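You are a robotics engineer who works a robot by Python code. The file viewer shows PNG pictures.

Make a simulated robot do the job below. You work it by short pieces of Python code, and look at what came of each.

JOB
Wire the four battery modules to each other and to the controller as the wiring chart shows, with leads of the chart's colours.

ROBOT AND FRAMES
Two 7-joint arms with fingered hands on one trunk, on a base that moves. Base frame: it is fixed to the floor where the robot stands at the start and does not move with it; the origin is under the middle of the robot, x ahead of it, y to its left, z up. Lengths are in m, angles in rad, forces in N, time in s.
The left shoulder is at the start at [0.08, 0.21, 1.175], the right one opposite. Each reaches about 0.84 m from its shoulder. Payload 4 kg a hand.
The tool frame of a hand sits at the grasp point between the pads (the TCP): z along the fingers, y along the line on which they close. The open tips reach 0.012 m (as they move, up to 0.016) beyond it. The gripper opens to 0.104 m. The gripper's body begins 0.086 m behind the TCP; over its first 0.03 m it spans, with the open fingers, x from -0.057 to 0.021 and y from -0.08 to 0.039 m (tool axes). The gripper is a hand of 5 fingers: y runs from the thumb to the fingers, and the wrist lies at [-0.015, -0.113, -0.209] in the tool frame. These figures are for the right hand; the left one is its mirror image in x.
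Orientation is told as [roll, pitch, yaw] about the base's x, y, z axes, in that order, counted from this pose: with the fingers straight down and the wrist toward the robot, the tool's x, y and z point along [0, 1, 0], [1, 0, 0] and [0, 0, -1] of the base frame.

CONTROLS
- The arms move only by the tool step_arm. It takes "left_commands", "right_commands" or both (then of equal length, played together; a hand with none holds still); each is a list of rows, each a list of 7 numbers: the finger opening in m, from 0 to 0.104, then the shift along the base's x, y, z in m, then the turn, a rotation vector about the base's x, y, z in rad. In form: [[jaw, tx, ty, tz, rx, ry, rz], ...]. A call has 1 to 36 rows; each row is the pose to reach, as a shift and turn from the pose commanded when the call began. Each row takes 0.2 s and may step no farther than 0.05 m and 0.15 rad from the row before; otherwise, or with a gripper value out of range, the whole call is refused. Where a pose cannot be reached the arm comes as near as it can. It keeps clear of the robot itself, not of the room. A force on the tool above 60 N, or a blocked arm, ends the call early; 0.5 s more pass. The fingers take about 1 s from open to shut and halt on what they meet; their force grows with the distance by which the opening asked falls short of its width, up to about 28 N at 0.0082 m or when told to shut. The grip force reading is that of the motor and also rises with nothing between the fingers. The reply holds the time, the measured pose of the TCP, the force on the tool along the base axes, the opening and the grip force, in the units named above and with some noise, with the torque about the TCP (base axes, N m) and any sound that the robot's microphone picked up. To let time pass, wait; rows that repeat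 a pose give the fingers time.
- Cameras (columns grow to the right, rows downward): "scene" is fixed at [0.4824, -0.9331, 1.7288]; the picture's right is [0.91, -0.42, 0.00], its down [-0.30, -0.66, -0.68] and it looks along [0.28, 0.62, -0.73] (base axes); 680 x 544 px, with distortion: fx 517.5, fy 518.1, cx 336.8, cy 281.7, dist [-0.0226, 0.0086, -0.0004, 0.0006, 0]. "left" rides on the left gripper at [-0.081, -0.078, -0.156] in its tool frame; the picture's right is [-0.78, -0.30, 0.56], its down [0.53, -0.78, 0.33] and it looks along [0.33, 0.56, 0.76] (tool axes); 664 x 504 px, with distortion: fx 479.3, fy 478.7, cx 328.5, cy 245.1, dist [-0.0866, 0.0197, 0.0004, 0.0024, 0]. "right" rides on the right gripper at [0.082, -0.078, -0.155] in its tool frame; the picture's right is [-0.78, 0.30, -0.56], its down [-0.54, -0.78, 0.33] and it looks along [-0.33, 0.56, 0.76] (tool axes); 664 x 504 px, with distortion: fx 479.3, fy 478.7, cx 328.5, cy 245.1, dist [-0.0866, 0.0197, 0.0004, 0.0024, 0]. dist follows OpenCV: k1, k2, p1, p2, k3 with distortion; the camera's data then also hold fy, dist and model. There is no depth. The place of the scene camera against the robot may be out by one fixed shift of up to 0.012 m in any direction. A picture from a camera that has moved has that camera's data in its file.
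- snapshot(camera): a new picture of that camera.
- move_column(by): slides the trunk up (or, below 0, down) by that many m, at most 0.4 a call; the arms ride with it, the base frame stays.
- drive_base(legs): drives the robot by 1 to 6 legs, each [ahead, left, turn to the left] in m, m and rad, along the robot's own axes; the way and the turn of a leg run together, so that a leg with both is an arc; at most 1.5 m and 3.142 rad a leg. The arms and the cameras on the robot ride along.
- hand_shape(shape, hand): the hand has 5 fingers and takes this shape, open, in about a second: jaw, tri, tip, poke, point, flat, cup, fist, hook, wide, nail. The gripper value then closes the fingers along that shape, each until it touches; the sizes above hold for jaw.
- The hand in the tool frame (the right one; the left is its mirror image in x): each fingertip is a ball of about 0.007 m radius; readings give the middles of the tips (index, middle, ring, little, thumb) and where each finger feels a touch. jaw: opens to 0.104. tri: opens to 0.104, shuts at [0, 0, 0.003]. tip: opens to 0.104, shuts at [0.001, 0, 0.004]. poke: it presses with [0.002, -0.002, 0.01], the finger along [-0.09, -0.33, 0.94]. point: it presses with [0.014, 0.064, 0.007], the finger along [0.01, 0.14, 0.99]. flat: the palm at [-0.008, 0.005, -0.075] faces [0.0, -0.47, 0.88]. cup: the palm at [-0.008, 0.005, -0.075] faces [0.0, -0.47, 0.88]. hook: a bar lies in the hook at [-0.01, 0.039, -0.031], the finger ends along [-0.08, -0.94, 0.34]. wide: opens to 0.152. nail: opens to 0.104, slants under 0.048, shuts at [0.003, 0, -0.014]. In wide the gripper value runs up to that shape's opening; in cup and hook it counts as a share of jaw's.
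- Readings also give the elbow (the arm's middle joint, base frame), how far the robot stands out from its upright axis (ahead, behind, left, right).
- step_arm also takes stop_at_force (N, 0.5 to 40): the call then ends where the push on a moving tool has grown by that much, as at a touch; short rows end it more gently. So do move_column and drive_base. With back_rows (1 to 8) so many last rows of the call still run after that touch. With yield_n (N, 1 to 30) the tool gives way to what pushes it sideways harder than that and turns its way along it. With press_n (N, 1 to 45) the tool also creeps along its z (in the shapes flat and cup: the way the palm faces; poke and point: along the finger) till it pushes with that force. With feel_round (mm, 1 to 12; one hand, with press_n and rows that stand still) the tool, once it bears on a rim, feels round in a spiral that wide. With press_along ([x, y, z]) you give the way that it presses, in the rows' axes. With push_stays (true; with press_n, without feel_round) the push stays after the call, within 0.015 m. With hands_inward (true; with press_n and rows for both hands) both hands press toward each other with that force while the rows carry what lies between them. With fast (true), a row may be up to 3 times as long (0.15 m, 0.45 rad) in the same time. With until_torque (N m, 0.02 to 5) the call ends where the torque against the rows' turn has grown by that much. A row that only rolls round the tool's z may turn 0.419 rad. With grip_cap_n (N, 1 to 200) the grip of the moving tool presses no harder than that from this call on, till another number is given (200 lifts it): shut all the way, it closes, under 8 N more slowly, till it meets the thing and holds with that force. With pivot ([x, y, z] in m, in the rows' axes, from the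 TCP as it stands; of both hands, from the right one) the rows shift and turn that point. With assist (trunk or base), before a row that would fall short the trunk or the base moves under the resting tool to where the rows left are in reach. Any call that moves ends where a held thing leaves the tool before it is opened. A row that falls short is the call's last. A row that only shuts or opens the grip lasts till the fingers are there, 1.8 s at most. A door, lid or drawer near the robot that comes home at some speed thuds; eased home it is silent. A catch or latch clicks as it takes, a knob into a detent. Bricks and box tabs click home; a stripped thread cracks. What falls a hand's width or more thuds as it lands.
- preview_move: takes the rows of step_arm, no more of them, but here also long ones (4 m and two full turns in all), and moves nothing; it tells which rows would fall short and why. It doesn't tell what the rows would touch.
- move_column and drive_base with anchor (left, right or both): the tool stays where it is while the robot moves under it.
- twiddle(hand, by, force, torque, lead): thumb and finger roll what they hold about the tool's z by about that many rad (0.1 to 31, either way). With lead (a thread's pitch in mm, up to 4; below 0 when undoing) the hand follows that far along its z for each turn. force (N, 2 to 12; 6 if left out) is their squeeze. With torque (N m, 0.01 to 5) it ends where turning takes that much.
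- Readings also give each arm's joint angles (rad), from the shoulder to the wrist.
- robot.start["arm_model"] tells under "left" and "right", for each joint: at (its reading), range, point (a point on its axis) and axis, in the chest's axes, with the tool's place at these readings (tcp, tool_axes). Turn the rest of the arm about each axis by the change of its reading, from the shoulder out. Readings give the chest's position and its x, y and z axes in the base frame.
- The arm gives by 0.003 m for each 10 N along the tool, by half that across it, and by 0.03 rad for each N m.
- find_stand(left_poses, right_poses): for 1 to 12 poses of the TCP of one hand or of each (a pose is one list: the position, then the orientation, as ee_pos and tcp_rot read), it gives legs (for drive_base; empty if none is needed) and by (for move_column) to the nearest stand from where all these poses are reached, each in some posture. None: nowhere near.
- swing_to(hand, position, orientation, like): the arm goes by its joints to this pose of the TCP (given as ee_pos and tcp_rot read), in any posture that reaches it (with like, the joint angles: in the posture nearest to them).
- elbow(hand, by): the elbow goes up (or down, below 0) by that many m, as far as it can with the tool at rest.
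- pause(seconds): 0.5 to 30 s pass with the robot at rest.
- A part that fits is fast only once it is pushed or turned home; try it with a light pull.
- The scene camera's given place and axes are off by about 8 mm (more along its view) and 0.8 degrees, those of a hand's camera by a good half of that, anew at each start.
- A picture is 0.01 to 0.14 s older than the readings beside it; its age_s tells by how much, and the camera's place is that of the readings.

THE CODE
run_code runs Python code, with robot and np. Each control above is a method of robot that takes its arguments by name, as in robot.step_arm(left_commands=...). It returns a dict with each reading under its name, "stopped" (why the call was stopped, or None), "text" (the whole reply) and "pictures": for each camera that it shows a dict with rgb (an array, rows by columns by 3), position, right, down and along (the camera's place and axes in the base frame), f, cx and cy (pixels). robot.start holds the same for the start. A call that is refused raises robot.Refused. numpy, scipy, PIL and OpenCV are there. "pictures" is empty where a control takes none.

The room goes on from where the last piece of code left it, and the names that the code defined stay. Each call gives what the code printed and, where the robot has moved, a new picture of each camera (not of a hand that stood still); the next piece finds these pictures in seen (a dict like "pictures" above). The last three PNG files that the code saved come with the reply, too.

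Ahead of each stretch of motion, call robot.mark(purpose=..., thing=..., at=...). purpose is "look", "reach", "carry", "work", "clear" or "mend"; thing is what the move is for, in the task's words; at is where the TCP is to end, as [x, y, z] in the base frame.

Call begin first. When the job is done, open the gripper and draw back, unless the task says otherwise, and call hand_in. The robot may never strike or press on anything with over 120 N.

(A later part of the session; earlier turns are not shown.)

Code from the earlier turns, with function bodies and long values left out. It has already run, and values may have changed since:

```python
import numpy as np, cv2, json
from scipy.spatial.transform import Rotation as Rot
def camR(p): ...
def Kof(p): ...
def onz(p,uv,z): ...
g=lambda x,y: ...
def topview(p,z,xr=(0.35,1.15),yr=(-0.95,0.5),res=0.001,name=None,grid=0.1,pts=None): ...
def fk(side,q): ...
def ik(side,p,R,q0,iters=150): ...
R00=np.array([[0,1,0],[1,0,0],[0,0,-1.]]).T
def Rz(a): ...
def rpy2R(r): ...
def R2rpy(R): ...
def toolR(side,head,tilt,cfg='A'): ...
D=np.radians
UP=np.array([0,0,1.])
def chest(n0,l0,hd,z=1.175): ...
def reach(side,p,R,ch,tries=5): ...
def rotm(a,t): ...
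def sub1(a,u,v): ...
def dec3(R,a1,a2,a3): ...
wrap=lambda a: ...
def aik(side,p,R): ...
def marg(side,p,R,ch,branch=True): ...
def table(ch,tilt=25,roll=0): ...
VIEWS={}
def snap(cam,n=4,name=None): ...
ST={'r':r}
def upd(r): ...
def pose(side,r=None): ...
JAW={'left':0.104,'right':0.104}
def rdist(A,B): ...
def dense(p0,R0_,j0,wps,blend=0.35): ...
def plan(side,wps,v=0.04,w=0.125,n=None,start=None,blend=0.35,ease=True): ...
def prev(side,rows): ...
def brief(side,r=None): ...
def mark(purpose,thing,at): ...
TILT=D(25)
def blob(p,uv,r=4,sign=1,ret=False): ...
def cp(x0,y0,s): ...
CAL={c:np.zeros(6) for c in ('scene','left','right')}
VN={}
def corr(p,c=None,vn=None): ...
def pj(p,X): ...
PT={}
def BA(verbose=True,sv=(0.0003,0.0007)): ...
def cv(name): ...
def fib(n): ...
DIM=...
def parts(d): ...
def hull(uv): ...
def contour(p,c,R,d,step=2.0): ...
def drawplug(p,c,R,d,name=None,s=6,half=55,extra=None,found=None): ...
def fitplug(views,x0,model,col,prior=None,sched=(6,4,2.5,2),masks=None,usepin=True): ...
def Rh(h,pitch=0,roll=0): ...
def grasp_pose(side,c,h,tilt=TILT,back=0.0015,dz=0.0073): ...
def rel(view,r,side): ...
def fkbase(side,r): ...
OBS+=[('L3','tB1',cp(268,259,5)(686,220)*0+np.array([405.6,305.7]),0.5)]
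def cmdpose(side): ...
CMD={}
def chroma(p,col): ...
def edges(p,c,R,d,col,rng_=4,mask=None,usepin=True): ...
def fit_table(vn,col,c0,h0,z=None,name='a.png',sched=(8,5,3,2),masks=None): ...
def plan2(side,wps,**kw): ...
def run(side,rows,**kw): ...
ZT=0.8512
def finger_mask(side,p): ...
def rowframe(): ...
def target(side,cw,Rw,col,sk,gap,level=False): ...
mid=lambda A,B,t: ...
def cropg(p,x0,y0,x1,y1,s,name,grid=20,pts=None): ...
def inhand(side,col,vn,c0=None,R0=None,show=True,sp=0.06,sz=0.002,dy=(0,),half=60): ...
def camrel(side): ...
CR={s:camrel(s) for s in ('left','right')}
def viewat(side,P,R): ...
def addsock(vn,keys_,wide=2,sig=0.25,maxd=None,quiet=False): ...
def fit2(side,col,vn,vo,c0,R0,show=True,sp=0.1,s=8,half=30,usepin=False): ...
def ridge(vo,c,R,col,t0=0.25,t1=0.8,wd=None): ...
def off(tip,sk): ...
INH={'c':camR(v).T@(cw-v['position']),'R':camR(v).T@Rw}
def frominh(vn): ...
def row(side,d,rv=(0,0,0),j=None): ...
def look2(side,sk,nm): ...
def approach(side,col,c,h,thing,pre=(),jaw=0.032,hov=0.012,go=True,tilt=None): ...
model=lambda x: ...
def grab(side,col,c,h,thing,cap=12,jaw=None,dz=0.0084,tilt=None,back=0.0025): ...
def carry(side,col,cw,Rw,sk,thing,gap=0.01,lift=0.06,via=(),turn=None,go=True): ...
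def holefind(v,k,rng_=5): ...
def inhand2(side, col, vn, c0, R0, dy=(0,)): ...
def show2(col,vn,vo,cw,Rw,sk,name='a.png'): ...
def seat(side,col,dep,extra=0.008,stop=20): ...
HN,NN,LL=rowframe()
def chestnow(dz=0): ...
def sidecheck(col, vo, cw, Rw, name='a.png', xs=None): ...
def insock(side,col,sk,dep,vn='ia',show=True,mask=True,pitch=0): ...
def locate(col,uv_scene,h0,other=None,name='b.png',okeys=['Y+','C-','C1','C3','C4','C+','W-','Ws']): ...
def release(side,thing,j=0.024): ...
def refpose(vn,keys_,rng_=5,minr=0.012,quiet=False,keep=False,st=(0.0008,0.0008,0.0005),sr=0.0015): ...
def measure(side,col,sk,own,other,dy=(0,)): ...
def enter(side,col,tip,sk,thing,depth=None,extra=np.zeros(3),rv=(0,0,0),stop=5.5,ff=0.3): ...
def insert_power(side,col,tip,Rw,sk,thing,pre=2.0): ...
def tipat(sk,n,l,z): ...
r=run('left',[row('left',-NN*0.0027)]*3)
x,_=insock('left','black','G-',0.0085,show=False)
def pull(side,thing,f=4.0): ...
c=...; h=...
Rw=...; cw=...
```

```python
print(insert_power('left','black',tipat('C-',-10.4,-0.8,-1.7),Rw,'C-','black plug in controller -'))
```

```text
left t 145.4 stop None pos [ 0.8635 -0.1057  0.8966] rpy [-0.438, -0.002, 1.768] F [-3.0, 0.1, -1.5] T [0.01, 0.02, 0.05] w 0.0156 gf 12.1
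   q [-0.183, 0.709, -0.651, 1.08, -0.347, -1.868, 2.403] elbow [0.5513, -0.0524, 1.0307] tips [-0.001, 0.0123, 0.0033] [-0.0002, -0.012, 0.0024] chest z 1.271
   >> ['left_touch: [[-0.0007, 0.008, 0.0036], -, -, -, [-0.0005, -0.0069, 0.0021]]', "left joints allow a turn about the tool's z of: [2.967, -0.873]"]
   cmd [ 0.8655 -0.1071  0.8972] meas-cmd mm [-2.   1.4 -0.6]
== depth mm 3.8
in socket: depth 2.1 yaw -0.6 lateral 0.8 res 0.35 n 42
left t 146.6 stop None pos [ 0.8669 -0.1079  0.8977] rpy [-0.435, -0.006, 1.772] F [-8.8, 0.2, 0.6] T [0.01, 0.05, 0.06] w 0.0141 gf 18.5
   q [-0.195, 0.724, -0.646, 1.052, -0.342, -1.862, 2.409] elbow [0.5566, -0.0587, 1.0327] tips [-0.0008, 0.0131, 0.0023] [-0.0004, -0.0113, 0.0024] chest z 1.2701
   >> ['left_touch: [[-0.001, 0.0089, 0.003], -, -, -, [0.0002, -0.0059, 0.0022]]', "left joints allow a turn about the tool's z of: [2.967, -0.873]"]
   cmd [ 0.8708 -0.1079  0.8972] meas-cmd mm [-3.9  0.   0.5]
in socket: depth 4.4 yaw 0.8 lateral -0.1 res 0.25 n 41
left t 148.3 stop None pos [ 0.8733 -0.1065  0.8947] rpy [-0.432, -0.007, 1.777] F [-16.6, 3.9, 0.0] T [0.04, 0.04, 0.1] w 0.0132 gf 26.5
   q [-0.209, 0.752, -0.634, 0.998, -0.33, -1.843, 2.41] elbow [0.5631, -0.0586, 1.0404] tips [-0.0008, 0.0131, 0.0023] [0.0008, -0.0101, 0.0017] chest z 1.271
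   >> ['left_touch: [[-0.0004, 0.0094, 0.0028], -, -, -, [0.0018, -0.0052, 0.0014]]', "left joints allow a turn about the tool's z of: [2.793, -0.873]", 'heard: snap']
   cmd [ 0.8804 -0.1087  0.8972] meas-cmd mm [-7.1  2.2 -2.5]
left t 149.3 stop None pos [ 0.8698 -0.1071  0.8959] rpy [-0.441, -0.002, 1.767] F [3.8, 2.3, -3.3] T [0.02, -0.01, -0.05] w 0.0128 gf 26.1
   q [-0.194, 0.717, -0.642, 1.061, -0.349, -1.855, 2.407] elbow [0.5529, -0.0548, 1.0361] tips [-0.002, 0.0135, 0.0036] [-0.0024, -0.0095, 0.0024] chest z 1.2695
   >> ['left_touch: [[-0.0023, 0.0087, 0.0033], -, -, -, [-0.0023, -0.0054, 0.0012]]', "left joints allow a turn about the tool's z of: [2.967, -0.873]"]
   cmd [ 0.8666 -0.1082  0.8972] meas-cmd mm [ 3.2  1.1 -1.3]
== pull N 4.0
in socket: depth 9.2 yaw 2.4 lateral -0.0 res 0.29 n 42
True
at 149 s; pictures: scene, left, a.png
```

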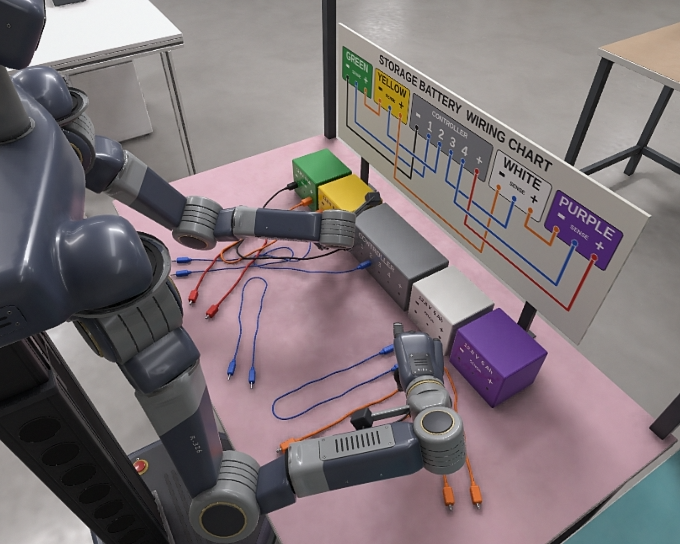

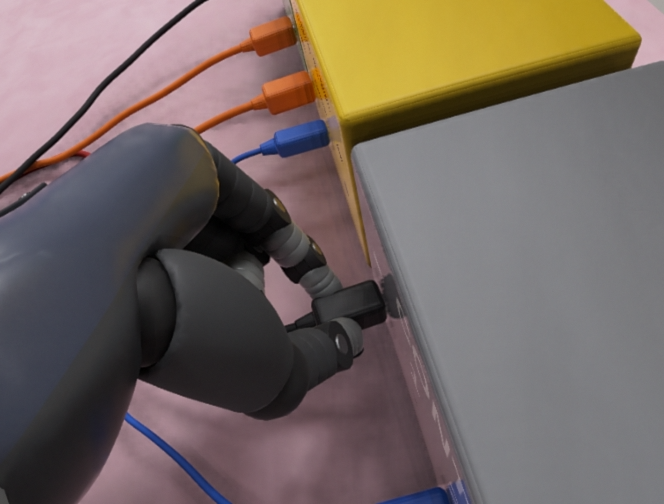

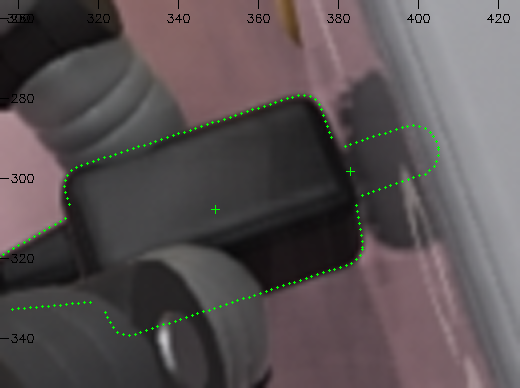

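```python
snap('right',8,'ot');refpose('ot',['C3','C4','C+','W-','Ws','P-'],4,keep=True)
cD1,hD1=fit_table(['ot'],'blue',onz(cv('ot'),(207,359),0.858)[:2],0,name=None)
cD2,hD2=fit_table(['ot'],'blue',onz(cv('ot'),(222,418),0.858)[:2],0,name=None)
release('left','black plug in controller -',0.026)
def both(rl,rr):
    n=max(len(rl),len(rr));return rl+[rl[-1]]*(n-len(rl)),rr+[rr[-1]]*(n-len(rr))
def run2(rl,rr,**kw):
    r=upd(robot.step_arm(left_commands=rl,right_commands=rr,**kw))
    for side,rows in (('left',rl),('right',rr)):
        JAW[side]=rows[-1][0];brief(side);p0,R0_=CMD[side];CMD[side]=(p0+np.array(rows[-1][1:4]),Rot.from_rotvec(rows[-1][4:]).as_matrix()@R0_)
        if r['stopped']: CMD[side]=(CMD[side][0],pose(side)[1]);CMD[side]=cmdpose(side)[:2]
        print('   meas-cmd mm',np.round((pose(side)[0]-CMD[side][0])*1000,1))
    return r
def obspose(side,n,l,z=1.06,yaw=62.1,ph=35):
    R=Rz(HN+D(yaw)*(1 if side=='right' else -1))@rotm(np.array([0,1.,0]),-D(ph))[0]@R00
    return n*NN+l*LL+z*UP-R@CR[side][0],R
Pl,Rl=obspose('left',0.595,0.11)
print(Pl,marg('left',Pl,Rl,chestnow())[0],np.round(pj(viewat('left',Pl,Rl),np.array([PT[k] for k in ('C2','C4','Ws','P+')]))).tolist())
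p0,R0_=CMD['left']
wl=[(p0-0.055*R0_[:,2]-0.03*NN,R0_,0.034),(np.array([0.76,-0.02,1.02]),Rz(D(15))@rotm(np.array([0,1.,0]),-D(10))[0]@rotm(np.array([1.,0,0]),-D(10))[0]@R00,0.05),(Pl,Rl,0.07)]
pg,Rg=grasp_pose('right',cD1,hD1)
wr=[(np.array([0.78,-0.47,1.01]),Rz(D(-10))@rotm(np.array([0,1.,0]),-D(12))[0]@R00,0.06),(pg-0.07*Rg[:,2]+0.03*UP,Rg,0.04),(pg+0.016*UP,Rg,0.034)]
rl=plan2('left',wl,v=0.035);rr=plan2('right',wr,v=0.035);rl,rr=both(rl,rr+[rr[-1]]);print(len(rl))
print(robot.preview_move(left_commands=rl,right_commands=rr)['text'])
```

```text
ot C3:(0.8,-0.6)194 C4:(0.9,-0.6)213 C+:(1.0,-0.6)227 W-:(0.9,-0.6)396 Ws:(0.8,-0.5)443 P-:(1.1,0.2)136 | corr [ 0.2  0.5 -0.4 -1.5  0.7  0.5]
plug [ 0.8387 -0.3928] head 2.7 res 0.83 n 69
plug [ 0.8413 -0.4385] head 2.9 res 0.48 n 72
left t 150.4 stop None pos [ 0.8618 -0.1093  0.9184] rpy [-0.441, 0.0, 1.767] F [0.1, -0.2, -0.2] T [-0.02, -0.02, -0.02] w 0.0251 gf 0.0
   q [-0.185, 0.721, -0.641, 1.138, -0.358, -1.923, 2.368] elbow [0.5533, -0.0527, 1.0357] tips [-0.0012, 0.0203, 0.004] [-0.0015, -0.02, 0.0031] chest z 1.2712
   >> ["left joints allow a turn about the tool's z of: [2.793, -1.047]"]
   cmd [ 0.8615 -0.109   0.9183] meas-cmd mm [ 0.3 -0.3  0.1]
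[0.7308 0.0996 0.982 ] 0.45472574367025875 [[418.0, 186.0], [437.0, 150.0], [467.0, 96.0], [494.0, 47.0]]
27
every row is in reach
left fingertips at the last pose, as now bent (base frame): [[0.741, 0.083, 0.99], [0.719, 0.132, 1.023], [0.729, 0.146, 1.028], [0.737, 0.157, 1.033], [0.722, 0.111, 0.968]]
right fingertips at the last pose, as now bent (base frame): [[0.84, -0.445, 0.875], [0.807, -0.392, 0.917], [0.789, -0.388, 0.918], [0.776, -0.388, 0.918], [0.834, -0.34, 0.876]]
at 150 s; pictures: scene, left
```

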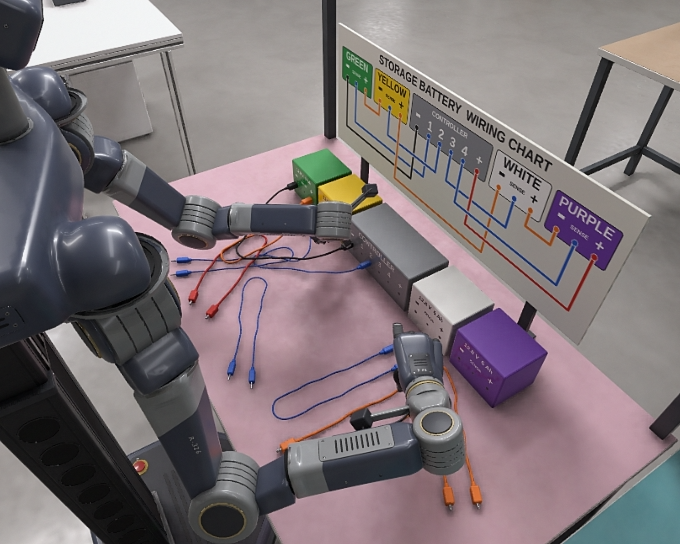

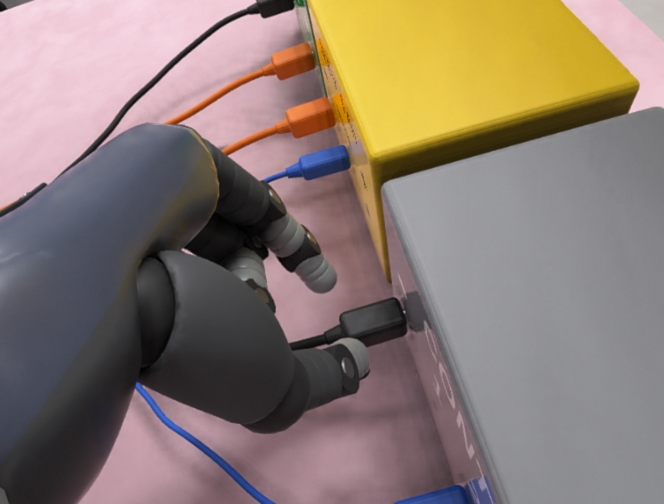

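```python
mark('reach','blue lead plug (right hand)',pg)
r=run2(rl,rr)
snap('right',6,'g3');refpose('g3',['W-','Ws','W+','P-','Ps','P+'],6,keep=True)
c,h=fit_table(['g3'],'blue',cD1,hD1,sched=(12,8,5,3,2))
P,R=pose('right');tips=np.array(ST['r']['right_fingertips'])[[0,4]]@R.T+P;print(pj(cv('g3'),tips))
snap('left',8,'lo');refpose('lo',['C1','C3','C4','C+','W-','Ws','W+','P-','Ps','P+'],4)
```

```text
left t 156.8 stop None pos [0.7306 0.099  0.9812] rpy [-0.004, -0.605, -0.962] F [0.2, -0.7, 0.3] T [0.03, 0.01, 0.0] w 0.0695 gf 0.0
   q [0.785, 0.517, 0.042, 1.29, 1.297, -1.95, -1.438] elbow [0.4506, 0.0499, 0.9998] tips [0.0001, 0.0422, 0.0041] [-0.0001, -0.0408, 0.0032] chest z 1.2714
   >> ["left joints allow a turn about the tool's z of: [1.92, -2.618]", "right joints allow a turn about the tool's z of: [2.967, -6.283]"]
   meas-cmd mm [-0.2 -0.6 -0.8]
right t 156.8 stop None pos [ 0.8354 -0.394   0.8801] rpy [0.435, -0.003, -1.522] F [-0.4, 0.1, -0.5] T [-0.02, 0.03, 0.0] w 0.0351 gf 0.2
   q [0.115, 0.382, -0.719, 1.477, -0.529, -1.822, 2.211] elbow [0.5085, -0.4812, 0.9883] tips [-0.0002, 0.0243, 0.004] [0.0002, -0.0247, 0.0026] chest z 1.2714
   >> ["left joints allow a turn about the tool's z of: [1.92, -2.618]", "right joints allow a turn about the tool's z of: [2.967, -6.283]"]
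   meas-cmd mm [-0.1 -1.   2. ]
g3 W-:(4.6,-0.7)298 Ws:(4.4,-1.2)362 W+:(4.1,-1.3)315 P-:(3.4,-1.8)104 Ps:(3.0,-2.2)78 P+:- | corr [ 1.7  0.3 -0.7  3.1 -0.  -0.7]
plug [ 0.8396 -0.3912] head 2.6 res 0.12 n 123
[[326.6137 288.2357]
 [288.4637 393.3776]]
lo C1:(-0.3,-1.0)237 C3:(-0.3,-0.9)199 C4:(-0.4,-0.8)207 C+:(-0.5,-1.0)190 W-:(-0.5,-0.7)324 Ws:(-0.5,-0.9)239 W+:(-0.5,-0.9)264 P-:(-0.5,-1.0)62 Ps:(-0.5,-0.6)43 P+:- | corr [ 0.   0.4 -0.2  1.3  0.6 -0.2]
at 157 s; pictures: scene, right, left, a.png
```

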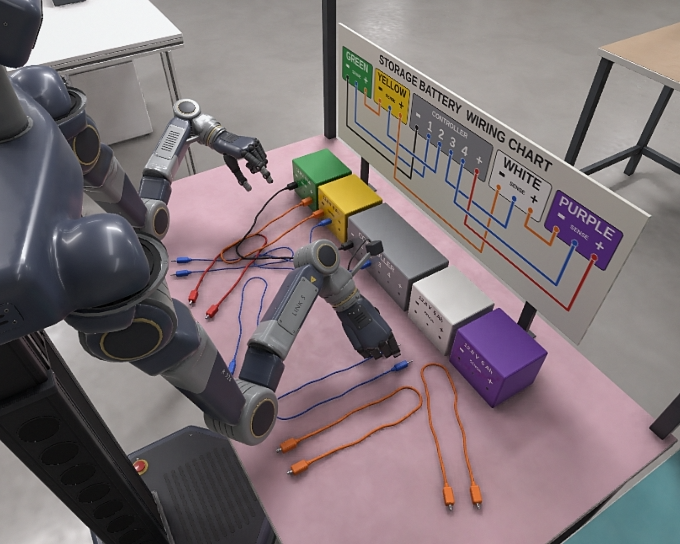

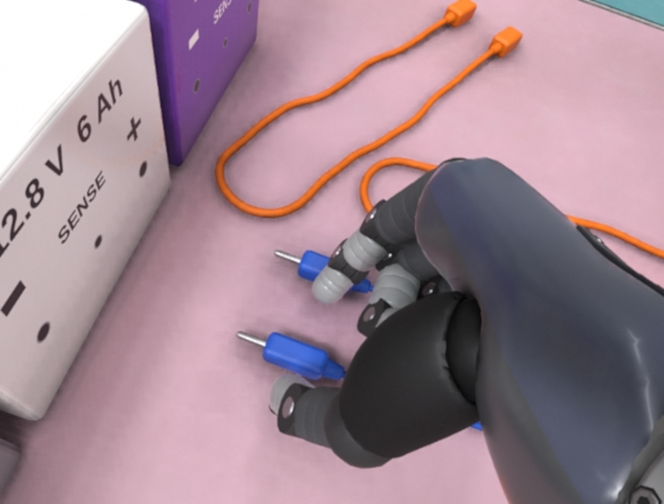

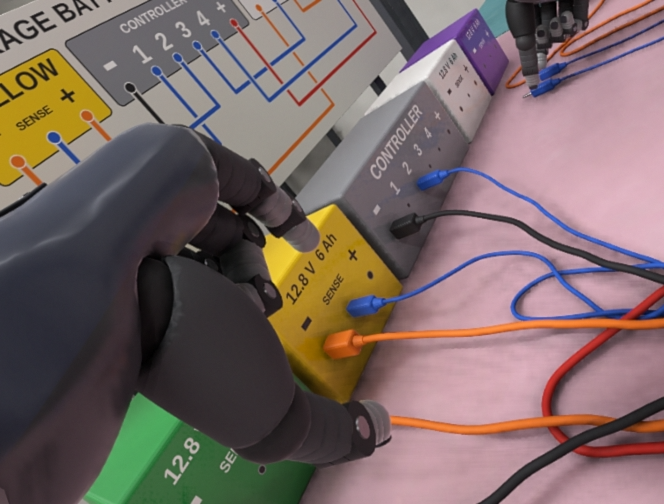

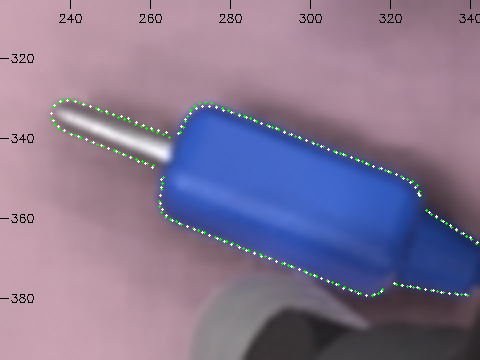

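```python
OBS[:]=[o for o in OBS if o[0]!='m1']
def keepview(old,new):
    VIEWS[new]=VIEWS[old]
    if old in VN: VN[new]=VN[old].copy()
    OBS[:]=[((new,)+tuple(o[1:]) if o[0]==old else o) for o in OBS]
keepview('g3','R6');keepview('ot','R7')
refpose('lo',['C1','C3','C4','C+','W-','Ws','W+','P-'],4,keep=True,quiet=True);keepview('lo','L20')
Ps=BA(False,sv=(0.0006,0.0012));HN,NN,LL=rowframe();print(np.degrees(HN),CAL['left']*1000,CAL['right']*1000,PT['C4'],PT['Ps'],VN['R6']*1000)
c,h=fit_table(['R6'],'blue',c,h,name=None)
def finger_mask(side,p):
    P,R=pose(side);T=np.array(ST['r'][side+'_fingertips'])[[0,4]]
    uv=pj(p,T@R.T+P); s=1 if side=='left' else -1
    o=np.array([3,-11]) if side=='left' else MOFF
    ui=uv[0]+o; ut=uv[1]+o
    def m(q):
        if np.linalg.norm(q-ui)<21: return True
        if np.linalg.norm(q-ut)<27: return True
        if s*(q[0]-ut[0])<0 and q[1]>ut[1]-27+0.18*s*(ut[0]-q[0]): return True
        if s*(q[0]-ut[0])<-52: return True
        return False
    return m
P,R=pose('right');u=pj(cv('R6'),np.array(ST['r']['right_fingertips'])[[0,4]]@R.T+P);MOFF=(np.array([[327,287],[290,395]])-u).mean(0);print(MOFF)
cw,Rw=grab('right','blue',c,h,'blue lead plug',back=0.004)
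if ST['r']['right_gripper_force']>8 and ST['r']['right_grip_width']>0.005:
    carry('right','blue',cw,Rw,'C4','blue lead plug to controller 4',lift=0.05,gap=0.012)
    cw,Rw,tip=measure('right','blue','C4',['C3','C4','C+','W-'],['C1','C3','C4','C+','W-','Ws','W+'],dy=(0,-8,8))
```

```text
6.796675932077587 [ 0.2303  5.9684  1.7998 -5.3741  3.0854 -4.3927] [ 6.5749 -0.8094 -1.5598 -1.0331 -3.205  -3.8805] [ 0.9098 -0.2496  0.8909] [ 0.9432 -0.5287  0.891 ] [-0.0776  0.0936 -0.4613  0.9988  0.308  -0.9904]
plug [ 0.8386 -0.3915] head 2.5 res 0.13 n 122
[3.5026 0.4756]
right t 159.7 stop None pos [ 0.8319 -0.3924  0.8633] rpy [0.435, -0.004, -1.53] F [-0.9, -0.3, -0.6] T [-0.02, 0.01, 0.0] w 0.0139 gf 11.4
   q [0.103, 0.367, -0.717, 1.436, -0.532, -1.794, 2.251] elbow [0.5071, -0.4787, 0.9849] tips [0.0022, 0.0105, 0.0019] [0.0001, -0.0108, 0.002] chest z 1.2714
   >> ['right_touch: [[0.0015, 0.0057, 0.0034], -, -, -, [-0.0004, -0.0061, 0.002]]', "right joints allow a turn about the tool's z of: [2.967, -1.396]"]
   cmd [ 0.8329 -0.3918  0.8632] meas-cmd mm [-1.  -0.6  0.1]
held: c [ 0.8391 -0.3902  0.8585] head 4.0 res 0.30 n 76 in tool [ 4.6 -1.9  7.4]
11 every row is in reach
right t 162.0 stop None pos [ 0.8633 -0.2558  0.8955] rpy [0.437, -0.005, -1.477] F [0.4, -0.1, -0.5] T [-0.01, -0.02, 0.0] w 0.0139 gf 11.9
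   q [-0.349, 0.707, -0.567, 1.052, -0.396, -1.876, 2.41] elbow [0.5807, -0.3986, 1.0312] tips [0.0022, 0.0105, 0.0019] [0.0001, -0.0108, 0.002] chest z 1.2705
   >> ['right_touch: [[0.0015, 0.0054, 0.003], -, -, -, [-0.0003, -0.0063, 0.0019]]', "right joints allow a turn about the tool's z of: [0.873, -5.76]"]
   cmd [ 0.8643 -0.2561  0.8957] meas-cmd mm [-1.   0.3 -0.2]
m1 C3:(0.2,4.3)100 C4:- C+:(-0.5,3.5)82 W-:(-0.9,3.1)154 | corr [ 0.5 -0.8  0.7 -1.1 -0.6 -2.1]
tip - socket (n,l,z) mm [-12.9   0.3   0.9]
own view: head 7.1 res 0.34 n 77
tip - socket (n,l,z) mm [-12.8   0.3   0.9]
side mm -21:-2.0(w7) -18:-2.1(w8) -15:-1.6(w11) -12:-1.6(w15) -9:-2.8(w14) 9:-2.5(w15) 11:-2.5(w14) 13:-2.5(w13) 15:-2.5(w11)
at 162 s; pictures: scene, right, b.png, a.png
```

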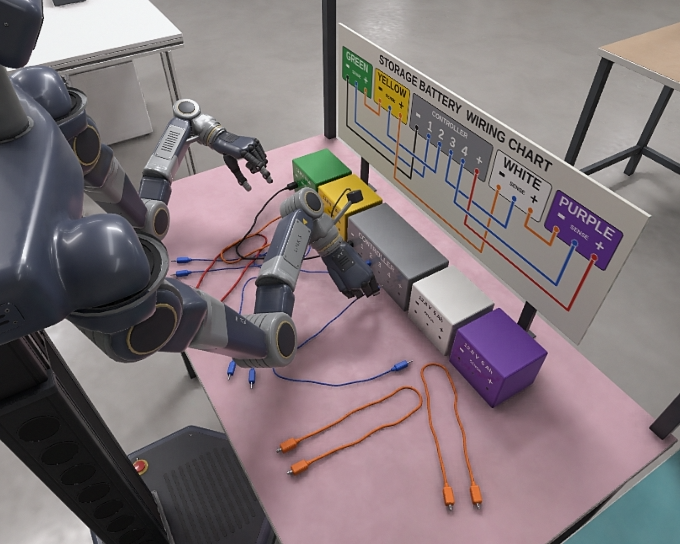

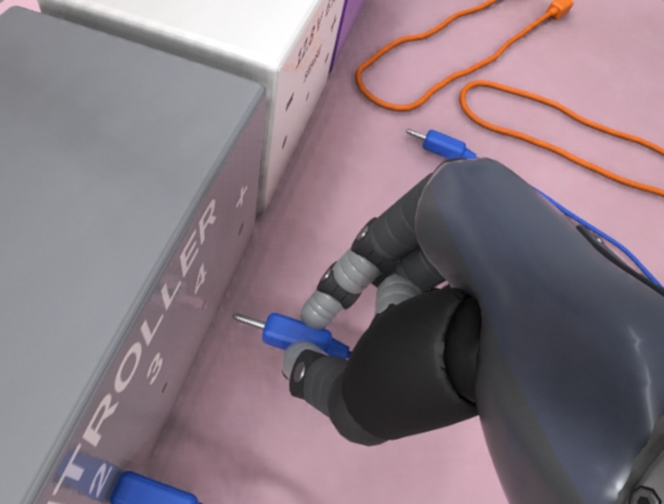

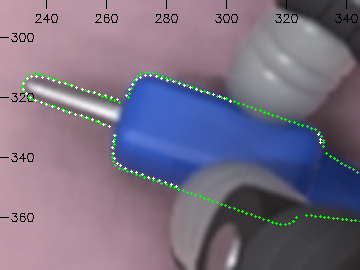

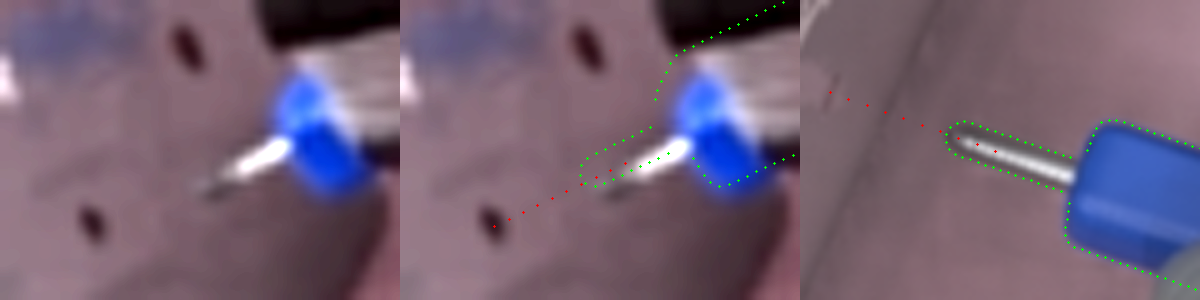

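```python
def insert_sense(side,col,tip,Rw,sk,thing,pre=1.0):
    sg=-1 if side=='left' else 1
    rv=(0,0,float(wrap(HN-sg*D(pre)-np.arctan2(Rw[1,0],Rw[0,0]))))
    if abs(rv[2])<D(1.5): rv=(0,0,0)
    dep=enter(side,col,tip,sk,thing,depth=0.0084,rv=rv,stop=6,ff=0.15)
    x,_=insock(side,col,sk,max(dep,0.002))
    if dep<0.004 or abs(x[1]-HN)>D(8): print('== not entered straight');return False
    p=0.0143-dep+0.0095+(pose(side)[0]-CMD[side][0])@NN;n=int(np.ceil(p/0.0017))
    r=run(side,[row(side,np.zeros(3))]+[row(side,NN*p*(i+1)/n+sg*LL*0.0015*(i+1)/n) for i in range(n)],grip_cap_n=26,stop_at_force=17)
    ok='snap' in r['text']
    if ok: pull(side,thing)
    x,_=insock(side,col,sk,0.012);return ok
print(insert_sense('right','blue',tipat('C4',-13.3,-1.0,-2.1),Rw,'C4','blue plug in controller 4'))
```

```text
right t 164.5 stop None pos [ 0.8824 -0.2537  0.898 ] rpy [0.434, -0.004, -1.479] F [-4.1, -1.1, 0.5] T [0.0, 0.0, -0.03] w 0.014 gf 12.2
   q [-0.36, 0.77, -0.55, 0.953, -0.379, -1.833, 2.405] elbow [0.5942, -0.3871, 1.0437] tips [0.0022, 0.0105, 0.0019] [-0.0006, -0.0106, 0.0022] chest z 1.2708
   >> ['right_touch: [[0.0013, 0.0055, 0.0029], -, -, -, [-0.0005, -0.0071, 0.0022]]', "right joints allow a turn about the tool's z of: [0.873, -2.793]"]
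   cmd [ 0.8857 -0.2519  0.8978] meas-cmd mm [-3.3 -1.8  0.2]
== depth mm 5.9
in socket: depth 8.3 yaw 0.3 lateral 1.1 res 0.34 n 45
right t 166.8 stop None pos [ 0.893  -0.2502  0.8995] rpy [0.426, -0.005, -1.484] F [-16.5, -2.4, 2.1] T [0.0, 0.02, -0.09] w 0.0106 gf 26.0
   q [-0.372, 0.81, -0.536, 0.88, -0.365, -1.806, 2.403] elbow [0.5999, -0.3833, 1.0523] tips [0.0022, 0.0105, 0.0019] [-0.0009, -0.0102, 0.0007] chest z 1.2713
   >> ['right_touch: [[0.0011, 0.0066, 0.0032], -, -, -, [-0.0022, -0.0057, 0.0017]]', "right joints allow a turn about the tool's z of: [0.873, -2.793]", 'heard: snap']
   cmd [ 0.8998 -0.2487  0.8978] meas-cmd mm [-6.8 -1.5  1.7]
right t 167.8 stop None pos [ 0.8889 -0.252   0.898 ] rpy [0.441, -0.005, -1.48] F [4.8, -2.1, 0.0] T [0.01, -0.04, -0.03] w 0.0082 gf 25.6
   q [-0.363, 0.775, -0.543, 0.948, -0.386, -1.827, 2.405] elbow [0.5933, -0.3871, 1.0434] tips [0.0036, 0.0042, 0.0017] [0.0031, -0.007, 0.0016] chest z 1.2704
   >> ['right_touch: [[0.0013, 0.0021, 0.0038], -, -, -, [0.0, -0.0083, 0.0079]]', "right joints allow a turn about the tool's z of: [0.873, -2.793]"]
   cmd [ 0.8858 -0.2509  0.8978] meas-cmd mm [ 3.1 -1.1  0.2]
== pull N 4.5
in socket: depth 14.0 yaw -2.9 lateral 2.9 res 0.48 n 29
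True
at 168 s; pictures: scene, right, a.png
```

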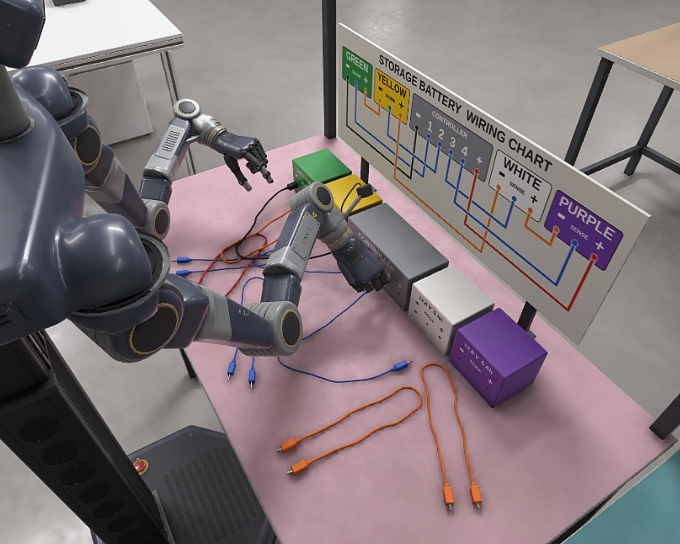

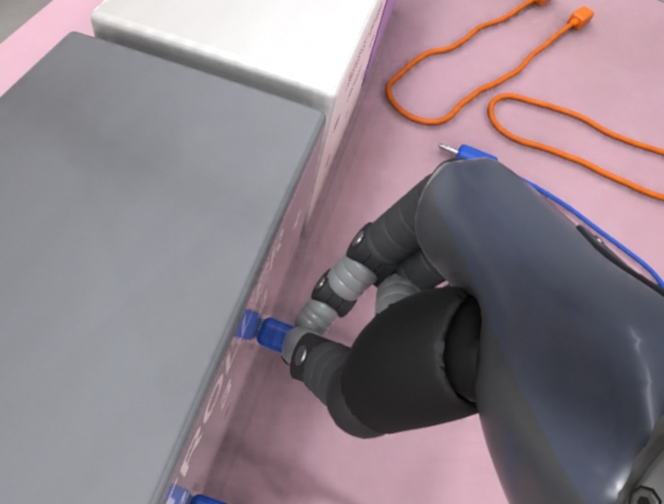

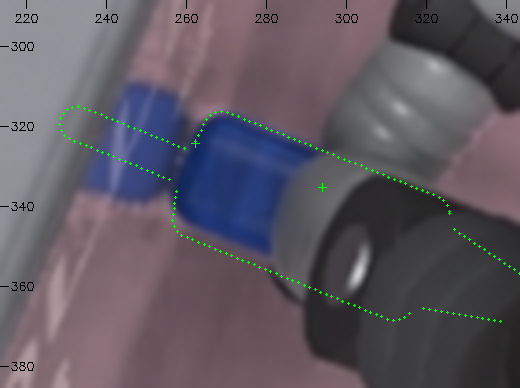

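```python
c,h=locate('blue',(402,365.5),D(5),'left',okeys=['C1','C3','C+','W-','Ws','W+','P-'],name=None)
release('right','blue plug in controller 4',0.024)
p0,R0_=CMD['right']
rows=approach('right','blue',c,h,'blue lead, second plug',pre=[(p0-0.035*R0_[:,2]-0.02*NN,R0_,0.032)],jaw=0.032)
snap('right',6,'g3');refpose('g3',['Ws','W+','P-','Ps','P+'],6)
c,h=fit_table(['g3'],'blue',c,h,sched=(12,8,5,3,2))
snap('left',8,'lo');refpose('lo',['C1','C3','C+','W-','Ws','W+','P-'],4,quiet=True)
sidecheck('blue','lo',PT['C4']-0.0144*NN,Rh(HN),'b.png')
```

```text
located [ 0.8394 -0.436 ] head -6.0 res 0.46 n [34, 21]
right t 168.9 stop None pos [ 0.8798 -0.2532  0.9189] rpy [0.436, -0.003, -1.477] F [0.6, 0.8, 0.9] T [0.01, 0.01, 0.02] w 0.025 gf 0.1
   q [-0.354, 0.771, -0.545, 1.025, -0.393, -1.892, 2.367] elbow [0.5909, -0.3931, 1.0426] tips [-0.0004, 0.0212, 0.0041] [0.0004, -0.0224, 0.0024] chest z 1.2699
   >> ["right joints allow a turn about the tool's z of: [0.873, -5.585]"]
   cmd [ 0.8804 -0.2523  0.9189] meas-cmd mm [-0.6 -0.9  0. ]
11 every row is in reach
right t 171.3 stop None pos [ 0.8362 -0.4355  0.8744] rpy [0.431, -0.002, -1.673] F [-0.6, -0.7, 0.4] T [-0.01, -0.02, -0.01] w 0.0326 gf 0.1
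   q [-0.157, 0.33, -0.229, 1.445, -0.703, -1.773, 2.155] elbow [0.4916, -0.4517, 0.9819] tips [0.0001, 0.0246, 0.0035] [0.0001, -0.0234, 0.0036] chest z 1.2702
   >> ["right joints allow a turn about the tool's z of: [2.967, -1.571]"]
   cmd [ 0.8362 -0.4356  0.8741] meas-cmd mm [-0.   0.1  0.3]
g3 Ws:(-1.9,3.6)317 W+:(-2.2,4.2)291 P-:(-2.6,3.8)109 Ps:(-2.8,3.9)95 P+:(-3.5,2.6)86 | corr [-0.6 -0.7  1.5 -0.4 -0.3 -3.5]
plug [ 0.8409 -0.4373] head 2.5 res 0.19 n 127
side mm -21:-0.9(w7) -18:-0.7(w8) -15:-0.4(w10) -12:-0.2(w14) -9:-0.2(w15) 9:+0.4(w14) 11:+0.4(w14) 13:+0.4(w13) 15:+0.5(w11)
at 171 s; pictures: scene, right, a.png, b.png
```

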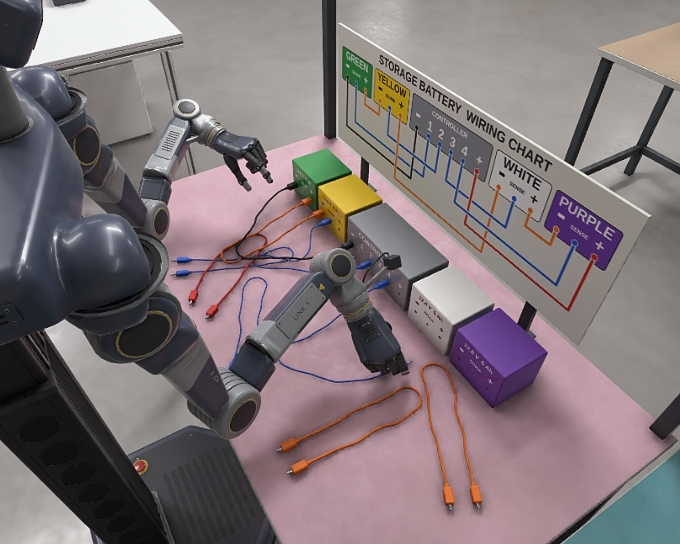

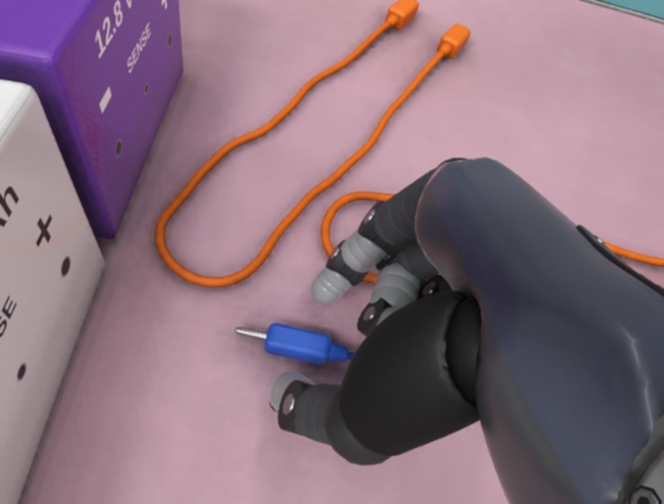

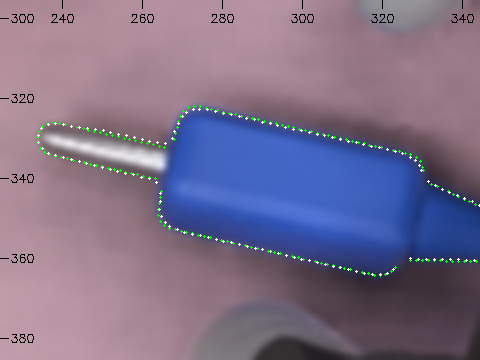

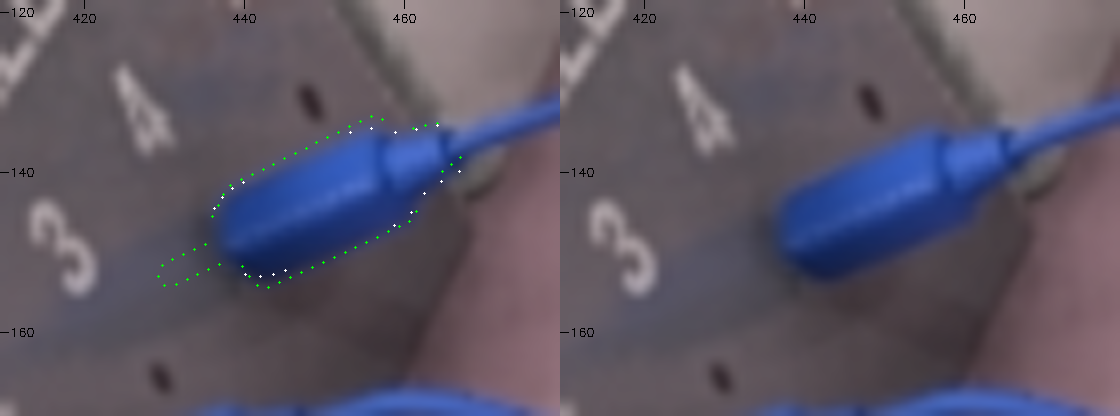

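```python
def grab(side,col,c,h,thing,cap=12,jaw=None,dz=0.0082,tilt=None,back=0.0045,touch=False,z=None):
    pg,Rg=grasp_pose(side,c,h,tilt=TILT if tilt is None else tilt,back=back,dz=dz);j=jaw or DIM[col]['W']+0.016
    mark('reach',thing,pg)
    if touch:
        rows=plan2(side,[(pg+0.004*UP,Rg,j),(pg+0.002*UP,Rg,j)],n=3)
        rows+=[rows[-1][:3]+[rows[-1][3]-0.0012*i]+rows[-1][4:] for i in range(1,7)]
        run(side,rows,stop_at_force=2.5);rows=[row(side,0.0003*UP)]
    else: rows=plan2(side,[(pg+0.003*UP,Rg,j),(pg,Rg,j)],n=3)
    rows=rows[:len(rows)-touch]+[[DIM[col]['W']+0.004]+rows[-1][1:],[0.0]+rows[-1][1:],[0.0]+rows[-1][1:]]
    r=run(side,rows,grip_cap_n=cap)
    snap(side,3,'gr');VN.pop('gr',None);v=cv('gr');mk=finger_mask(side,v);z=z or ZT+DIM[col]['H']/2+0.0003
    model=lambda x:(np.array([x[0],x[1],z]),Rh(x[2]),DIM[col]);best=None
    for d in (0,-7,7):
        x,E,e=fitplug([v],[c[0],c[1],h+D(d)],model,col,None,(8,5,3,2),[mk]);sc=len(E[0])-60*e
        if best is None or sc>best[0]: best=(sc,x,E,e)
    sc,x,E,e=best;cw,Rw,_=model(x);P,R=pose(side)
    print('held: c',cw,'head %.1f'%np.degrees(x[2]),'res %.2f n %d'%(e,len(E[0])),'in tool',np.round(R.T@(cw-P)*1000,1))
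    INH.update(c=camR(v).T@(cw-v['position']),R=camR(v).T@Rw)
    drawplug(v,cw,Rw,DIM[col],'b.png',s=2,half=60,found=[q[4] for q in E[0]])
    return cw,Rw
cw,Rw=grab('right','blue',c,h,'blue lead, second plug',touch=True,back=0.004)
if ST['r']['right_gripper_force']>8 and ST['r']['right_grip_width']>0.005:
    carry('right','blue',cw,Rw,'Ps','blue lead plug to purple SENSE',lift=0.05,gap=0.014)
    cw,Rw,tip=measure('right','blue','Ps',['W+','P-','Ps','P+'],['C1','C3','C+','W-','Ws','W+','P-'],dy=(0,-8,8))
```

```text
right t 173.5 stop stopped in row 8 (right hand): the force on the tool changed by as much as was asked; the commanded pose now lies on the row's line, as far along as the tool got pos [ 0.8354 -0.4365  0.8622] rpy [0.438, -0.001, -1.525] F [0.0, 0.9, 1.2] T [0.01, -0.05, 0.0] w 0.0256 gf 0.1
   q [-0.115, 0.239, -0.239, 1.513, -0.703, -1.632, 2.044] elbow [0.4665, -0.4631, 0.9755] tips [-0.0004, 0.0202, 0.0045] [-0.0003, -0.021, 0.0028] chest z 1.2702
   >> ['right_touch: [-, -, -, -, [-0.0054, -0.023, 0.0119]]', "right joints allow a turn about the tool's z of: [3.142, -1.396]", "stopped in row 8 (right hand): the force on the tool changed by as much as was asked; the commanded pose now lies on the row's line, as far along as the tool got"]
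   cmd [ 0.835  -0.4378  0.8626] meas-cmd mm [ 0.4  1.3 -0.4]
right t 175.4 stop None pos [ 0.8349 -0.4361  0.8627] rpy [0.438, -0.001, -1.525] F [-0.1, 0.0, -0.5] T [0.01, 0.0, -0.02] w 0.0113 gf 11.7
   q [-0.115, 0.239, -0.239, 1.515, -0.705, -1.635, 2.044] elbow [0.4667, -0.4607, 0.9771] tips [0.0009, 0.0098, 0.0032] [0.0005, -0.012, 0.0014] chest z 1.2702
   >> ['right_touch: [[0.001, 0.0061, 0.0028], -, -, -, [0.0004, -0.0069, 0.0019]]', "right joints allow a turn about the tool's z of: [3.142, -1.396]"]
   cmd [ 0.835  -0.4378  0.8629] meas-cmd mm [-0.1  1.7 -0.2]
held: c [ 0.8407 -0.4359  0.8585] head 4.5 res 0.14 n 78 in tool [3.5 0.1 6.3]
10 every row is in reach
right t 177.5 stop None pos [ 0.895  -0.5351  0.8951] rpy [0.436, -0.003, -1.491] F [0.2, 0.3, 0.1] T [0.03, 0.01, 0.0] w 0.012 gf 12.5
   q [0.091, 0.36, -0.11, 1.473, -0.634, -1.457, 1.716] elbow [0.4994, -0.4701, 0.9812] tips [0.0009, 0.0098, 0.0032] [0.0014, -0.0122, 0.0019] chest z 1.2715
   >> ['right_touch: [[0.0009, 0.0058, 0.0029], -, -, -, [0.0005, -0.0064, 0.0018]]', "right joints allow a turn about the tool's z of: [2.269, -4.887]"]
   cmd [ 0.8961 -0.5358  0.8953] meas-cmd mm [-1.1  0.7 -0.2]
m1 W+:- P-:(-0.8,1.6)70 Ps:(-1.2,2.7)32 P+:(-1.6,-0.0)47 | corr [-0.1 -0.5  0.3 -0.3 -0.1 -1.8]
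tip - socket (n,l,z) mm [-14.3  -0.7   0.9]
own view: head 5.1 res 0.24 n 80
tip - socket (n,l,z) mm [-13.8  -1.8   0.9]
side mm -21:-2.0(w7) -18:-1.9(w8) -15:-1.7(w11) -12:-2.2(w12) -9:-5.2(w8) 9:-1.9(w15) 11:-1.9(w14) 13:-2.2(w13) 15:-2.2(w12)
at 178 s; pictures: scene, right, b.png, a.png
```

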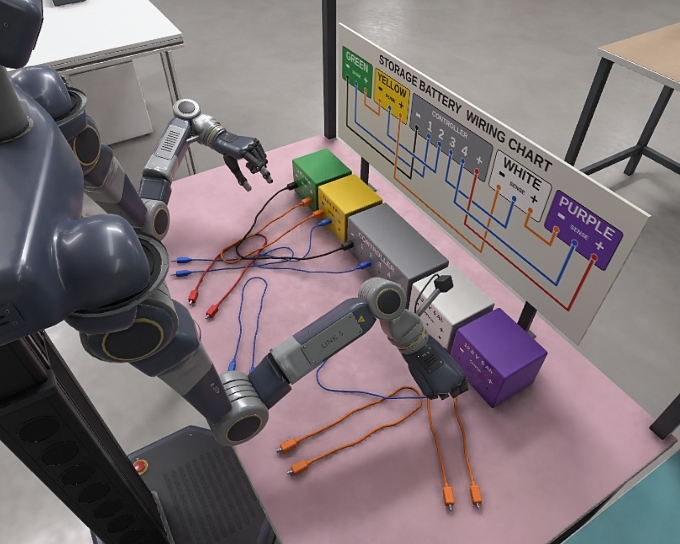

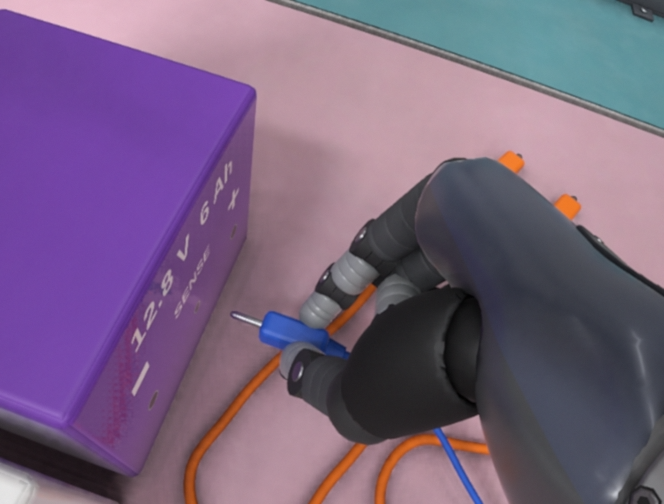

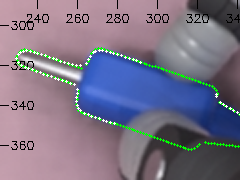

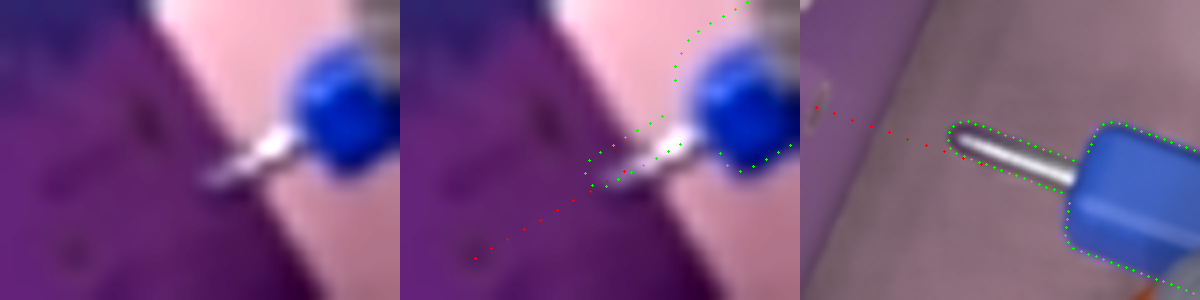

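```python
print(insert_sense('right','blue',tipat('Ps',-14.3,-2.4,-1.5),Rw,'Ps','blue plug in purple SENSE'))
```

```text
right t 180.0 stop None pos [ 0.9163 -0.5304  0.898 ] rpy [0.434, -0.004, -1.492] F [-4.4, -0.5, 1.5] T [-0.01, 0.02, 0.0] w 0.012 gf 11.6
   q [0.075, 0.435, -0.11, 1.377, -0.632, -1.452, 1.74] elbow [0.519, -0.4673, 0.9871] tips [0.0009, 0.0098, 0.0032] [0.0014, -0.0122, 0.0019] chest z 1.2703
   >> ['right_touch: [[0.0012, 0.0063, 0.0029], -, -, -, [0.001, -0.0059, 0.0017]]', "right joints allow a turn about the tool's z of: [1.92, -4.712]"]
   cmd [ 0.9183 -0.5301  0.8968] meas-cmd mm [-2.  -0.3  1.2]
== depth mm 7.4
in socket: depth 6.9 yaw -3.4 lateral 1.4 res 0.17 n 37
right t 182.2 stop None pos [ 0.925  -0.5285  0.8989] rpy [0.427, -0.005, -1.498] F [-16.1, -1.4, 1.8] T [0.01, 0.01, -0.02] w 0.0097 gf 25.9
   q [0.072, 0.476, -0.108, 1.319, -0.632, -1.449, 1.749] elbow [0.5317, -0.4662, 0.9965] tips [0.0009, 0.0098, 0.0032] [-0.0009, -0.0096, 0.0013] chest z 1.2706
   >> ['right_touch: [[0.0011, 0.0059, 0.0033], -, -, -, [-0.0008, -0.0054, 0.0022]]', "right joints allow a turn about the tool's z of: [1.92, -4.712]", 'heard: snap']
   cmd [ 0.9324 -0.5269  0.8968] meas-cmd mm [-7.4 -1.6  2.1]
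right t 183.3 stop None pos [ 0.9215 -0.531   0.8967] rpy [0.438, -0.004, -1.487] F [5.6, -0.7, -1.8] T [-0.01, -0.04, 0.06] w 0.0097 gf 25.6
   q [0.073, 0.438, -0.108, 1.374, -0.632, -1.443, 1.74] elbow [0.5235, -0.4636, 0.9914] tips [0.0009, 0.0098, 0.0032] [0.002, -0.0101, 0.0018] chest z 1.2711
   >> ['right_touch: [[0.0011, 0.0064, 0.0026], -, -, -, [0.0019, -0.0062, 0.0019]]', "right joints allow a turn about the tool's z of: [1.92, -4.712]"]
   cmd [ 0.9188 -0.529   0.8968] meas-cmd mm [ 2.7 -2.  -0.1]
== pull N 5.5
in socket: depth 14.7 yaw -2.6 lateral 0.5 res 0.13 n 39
True
at 183 s; pictures: scene, right, a.png
```

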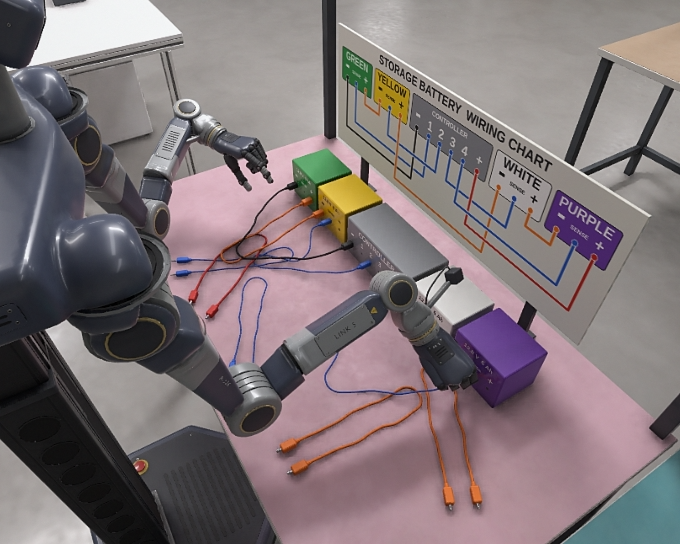

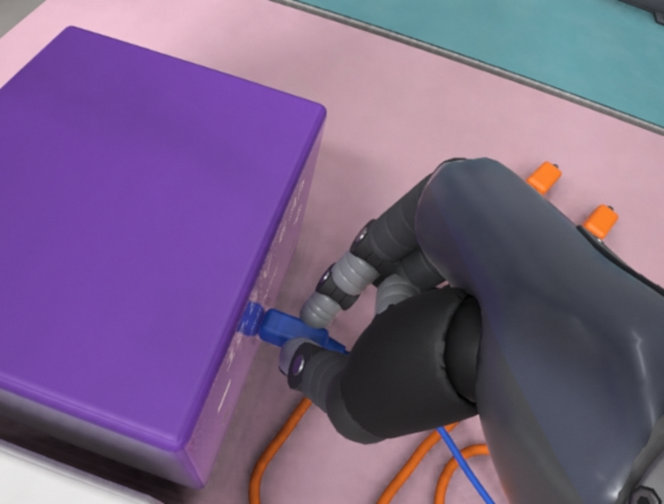

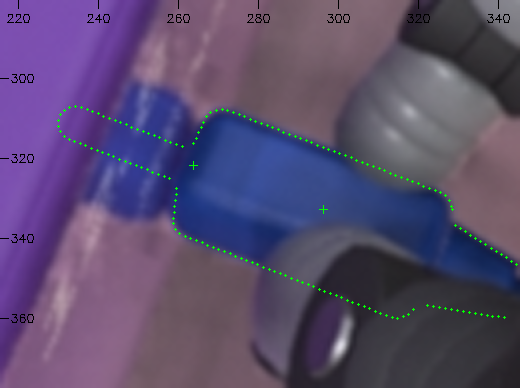

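```python
cR1,hR1=locate('red',(193.5,296.5),D(-130),None,name='a.png')
c,h=locate('red',(212,311),D(-140),None,name='b.png')
release('right','blue plug in purple SENSE',0.024)
def turnpath(side,a,pts,fr,R0_,jaw): return [(np.array(p,float),Rz(a*f)@R0_,jaw) for p,f in zip(pts,fr)]
p0,R0_=CMD['right'];a=(h-HN)%(2*np.pi)
pre=turnpath('right',a,[p0-0.055*R0_[:,2]-0.03*NN,(0.72,-0.40,0.99),(0.61,-0.22,0.98)],[0.05,0.38,0.75],R0_,0.036)
rows=approach('right','red',c,h,'red lead plug',pre=pre,jaw=0.038,hov=0.018,go=False)
pg,Rg=grasp_pose('right',c,h);print(marg('right',pg,Rg,chestnow()))
```

```text
located [ 0.5037 -0.081 ] head -114.5 res 0.26 n [10]
located [ 0.5306 -0.1417] head -136.5 res 0.34 n [16]
right t 184.4 stop None pos [ 0.9127 -0.5323  0.9197] rpy [0.436, -0.004, -1.489] F [0.7, 0.2, 0.0] T [-0.04, -0.02, -0.02] w 0.0236 gf 0.1
   q [0.077, 0.44, -0.103, 1.447, -0.627, -1.503, 1.688] elbow [0.5235, -0.4636, 0.9914] tips [0.0, 0.0193, 0.0037] [0.0009, -0.0184, 0.0022] chest z 1.27
   >> ["right joints allow a turn about the tool's z of: [1.92, -4.887]"]
   cmd [ 0.913  -0.531   0.9179] meas-cmd mm [-0.3 -1.3  1.8]
35 right hand would fall short: row 27 (row 27: the arm would meet the robot's body; short by 0.008 m and 3.368 rad; another posture of the arm reaches the last pose; with assist the robot looks for a place from which the rows are in reach)
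right hand would fall short: row 27 (row 27: the arm would meet the robot's body; short by 0.008 m and 3.368 rad; another posture of the arm reaches the last pose; with assist the robot looks for a place from which the rows are in reach)
right fingertips at the last pose, as now bent (base frame): [[0.518, -0.127, 0.876], [0.557, -0.122, 0.925], [0.572, -0.111, 0.925], [0.583, -0.102, 0.926], [0.544, -0.155, 0.878]]
(np.float64(0.8112732968531189), array([-0.0705,  1.0818, -1.7441,  1.192 ,  1.971 , -1.1959, -0.9925]), array([ 0.6775, -0.4391,  1.1329]))
at 184 s; pictures: scene, right, a.png, b.png
```

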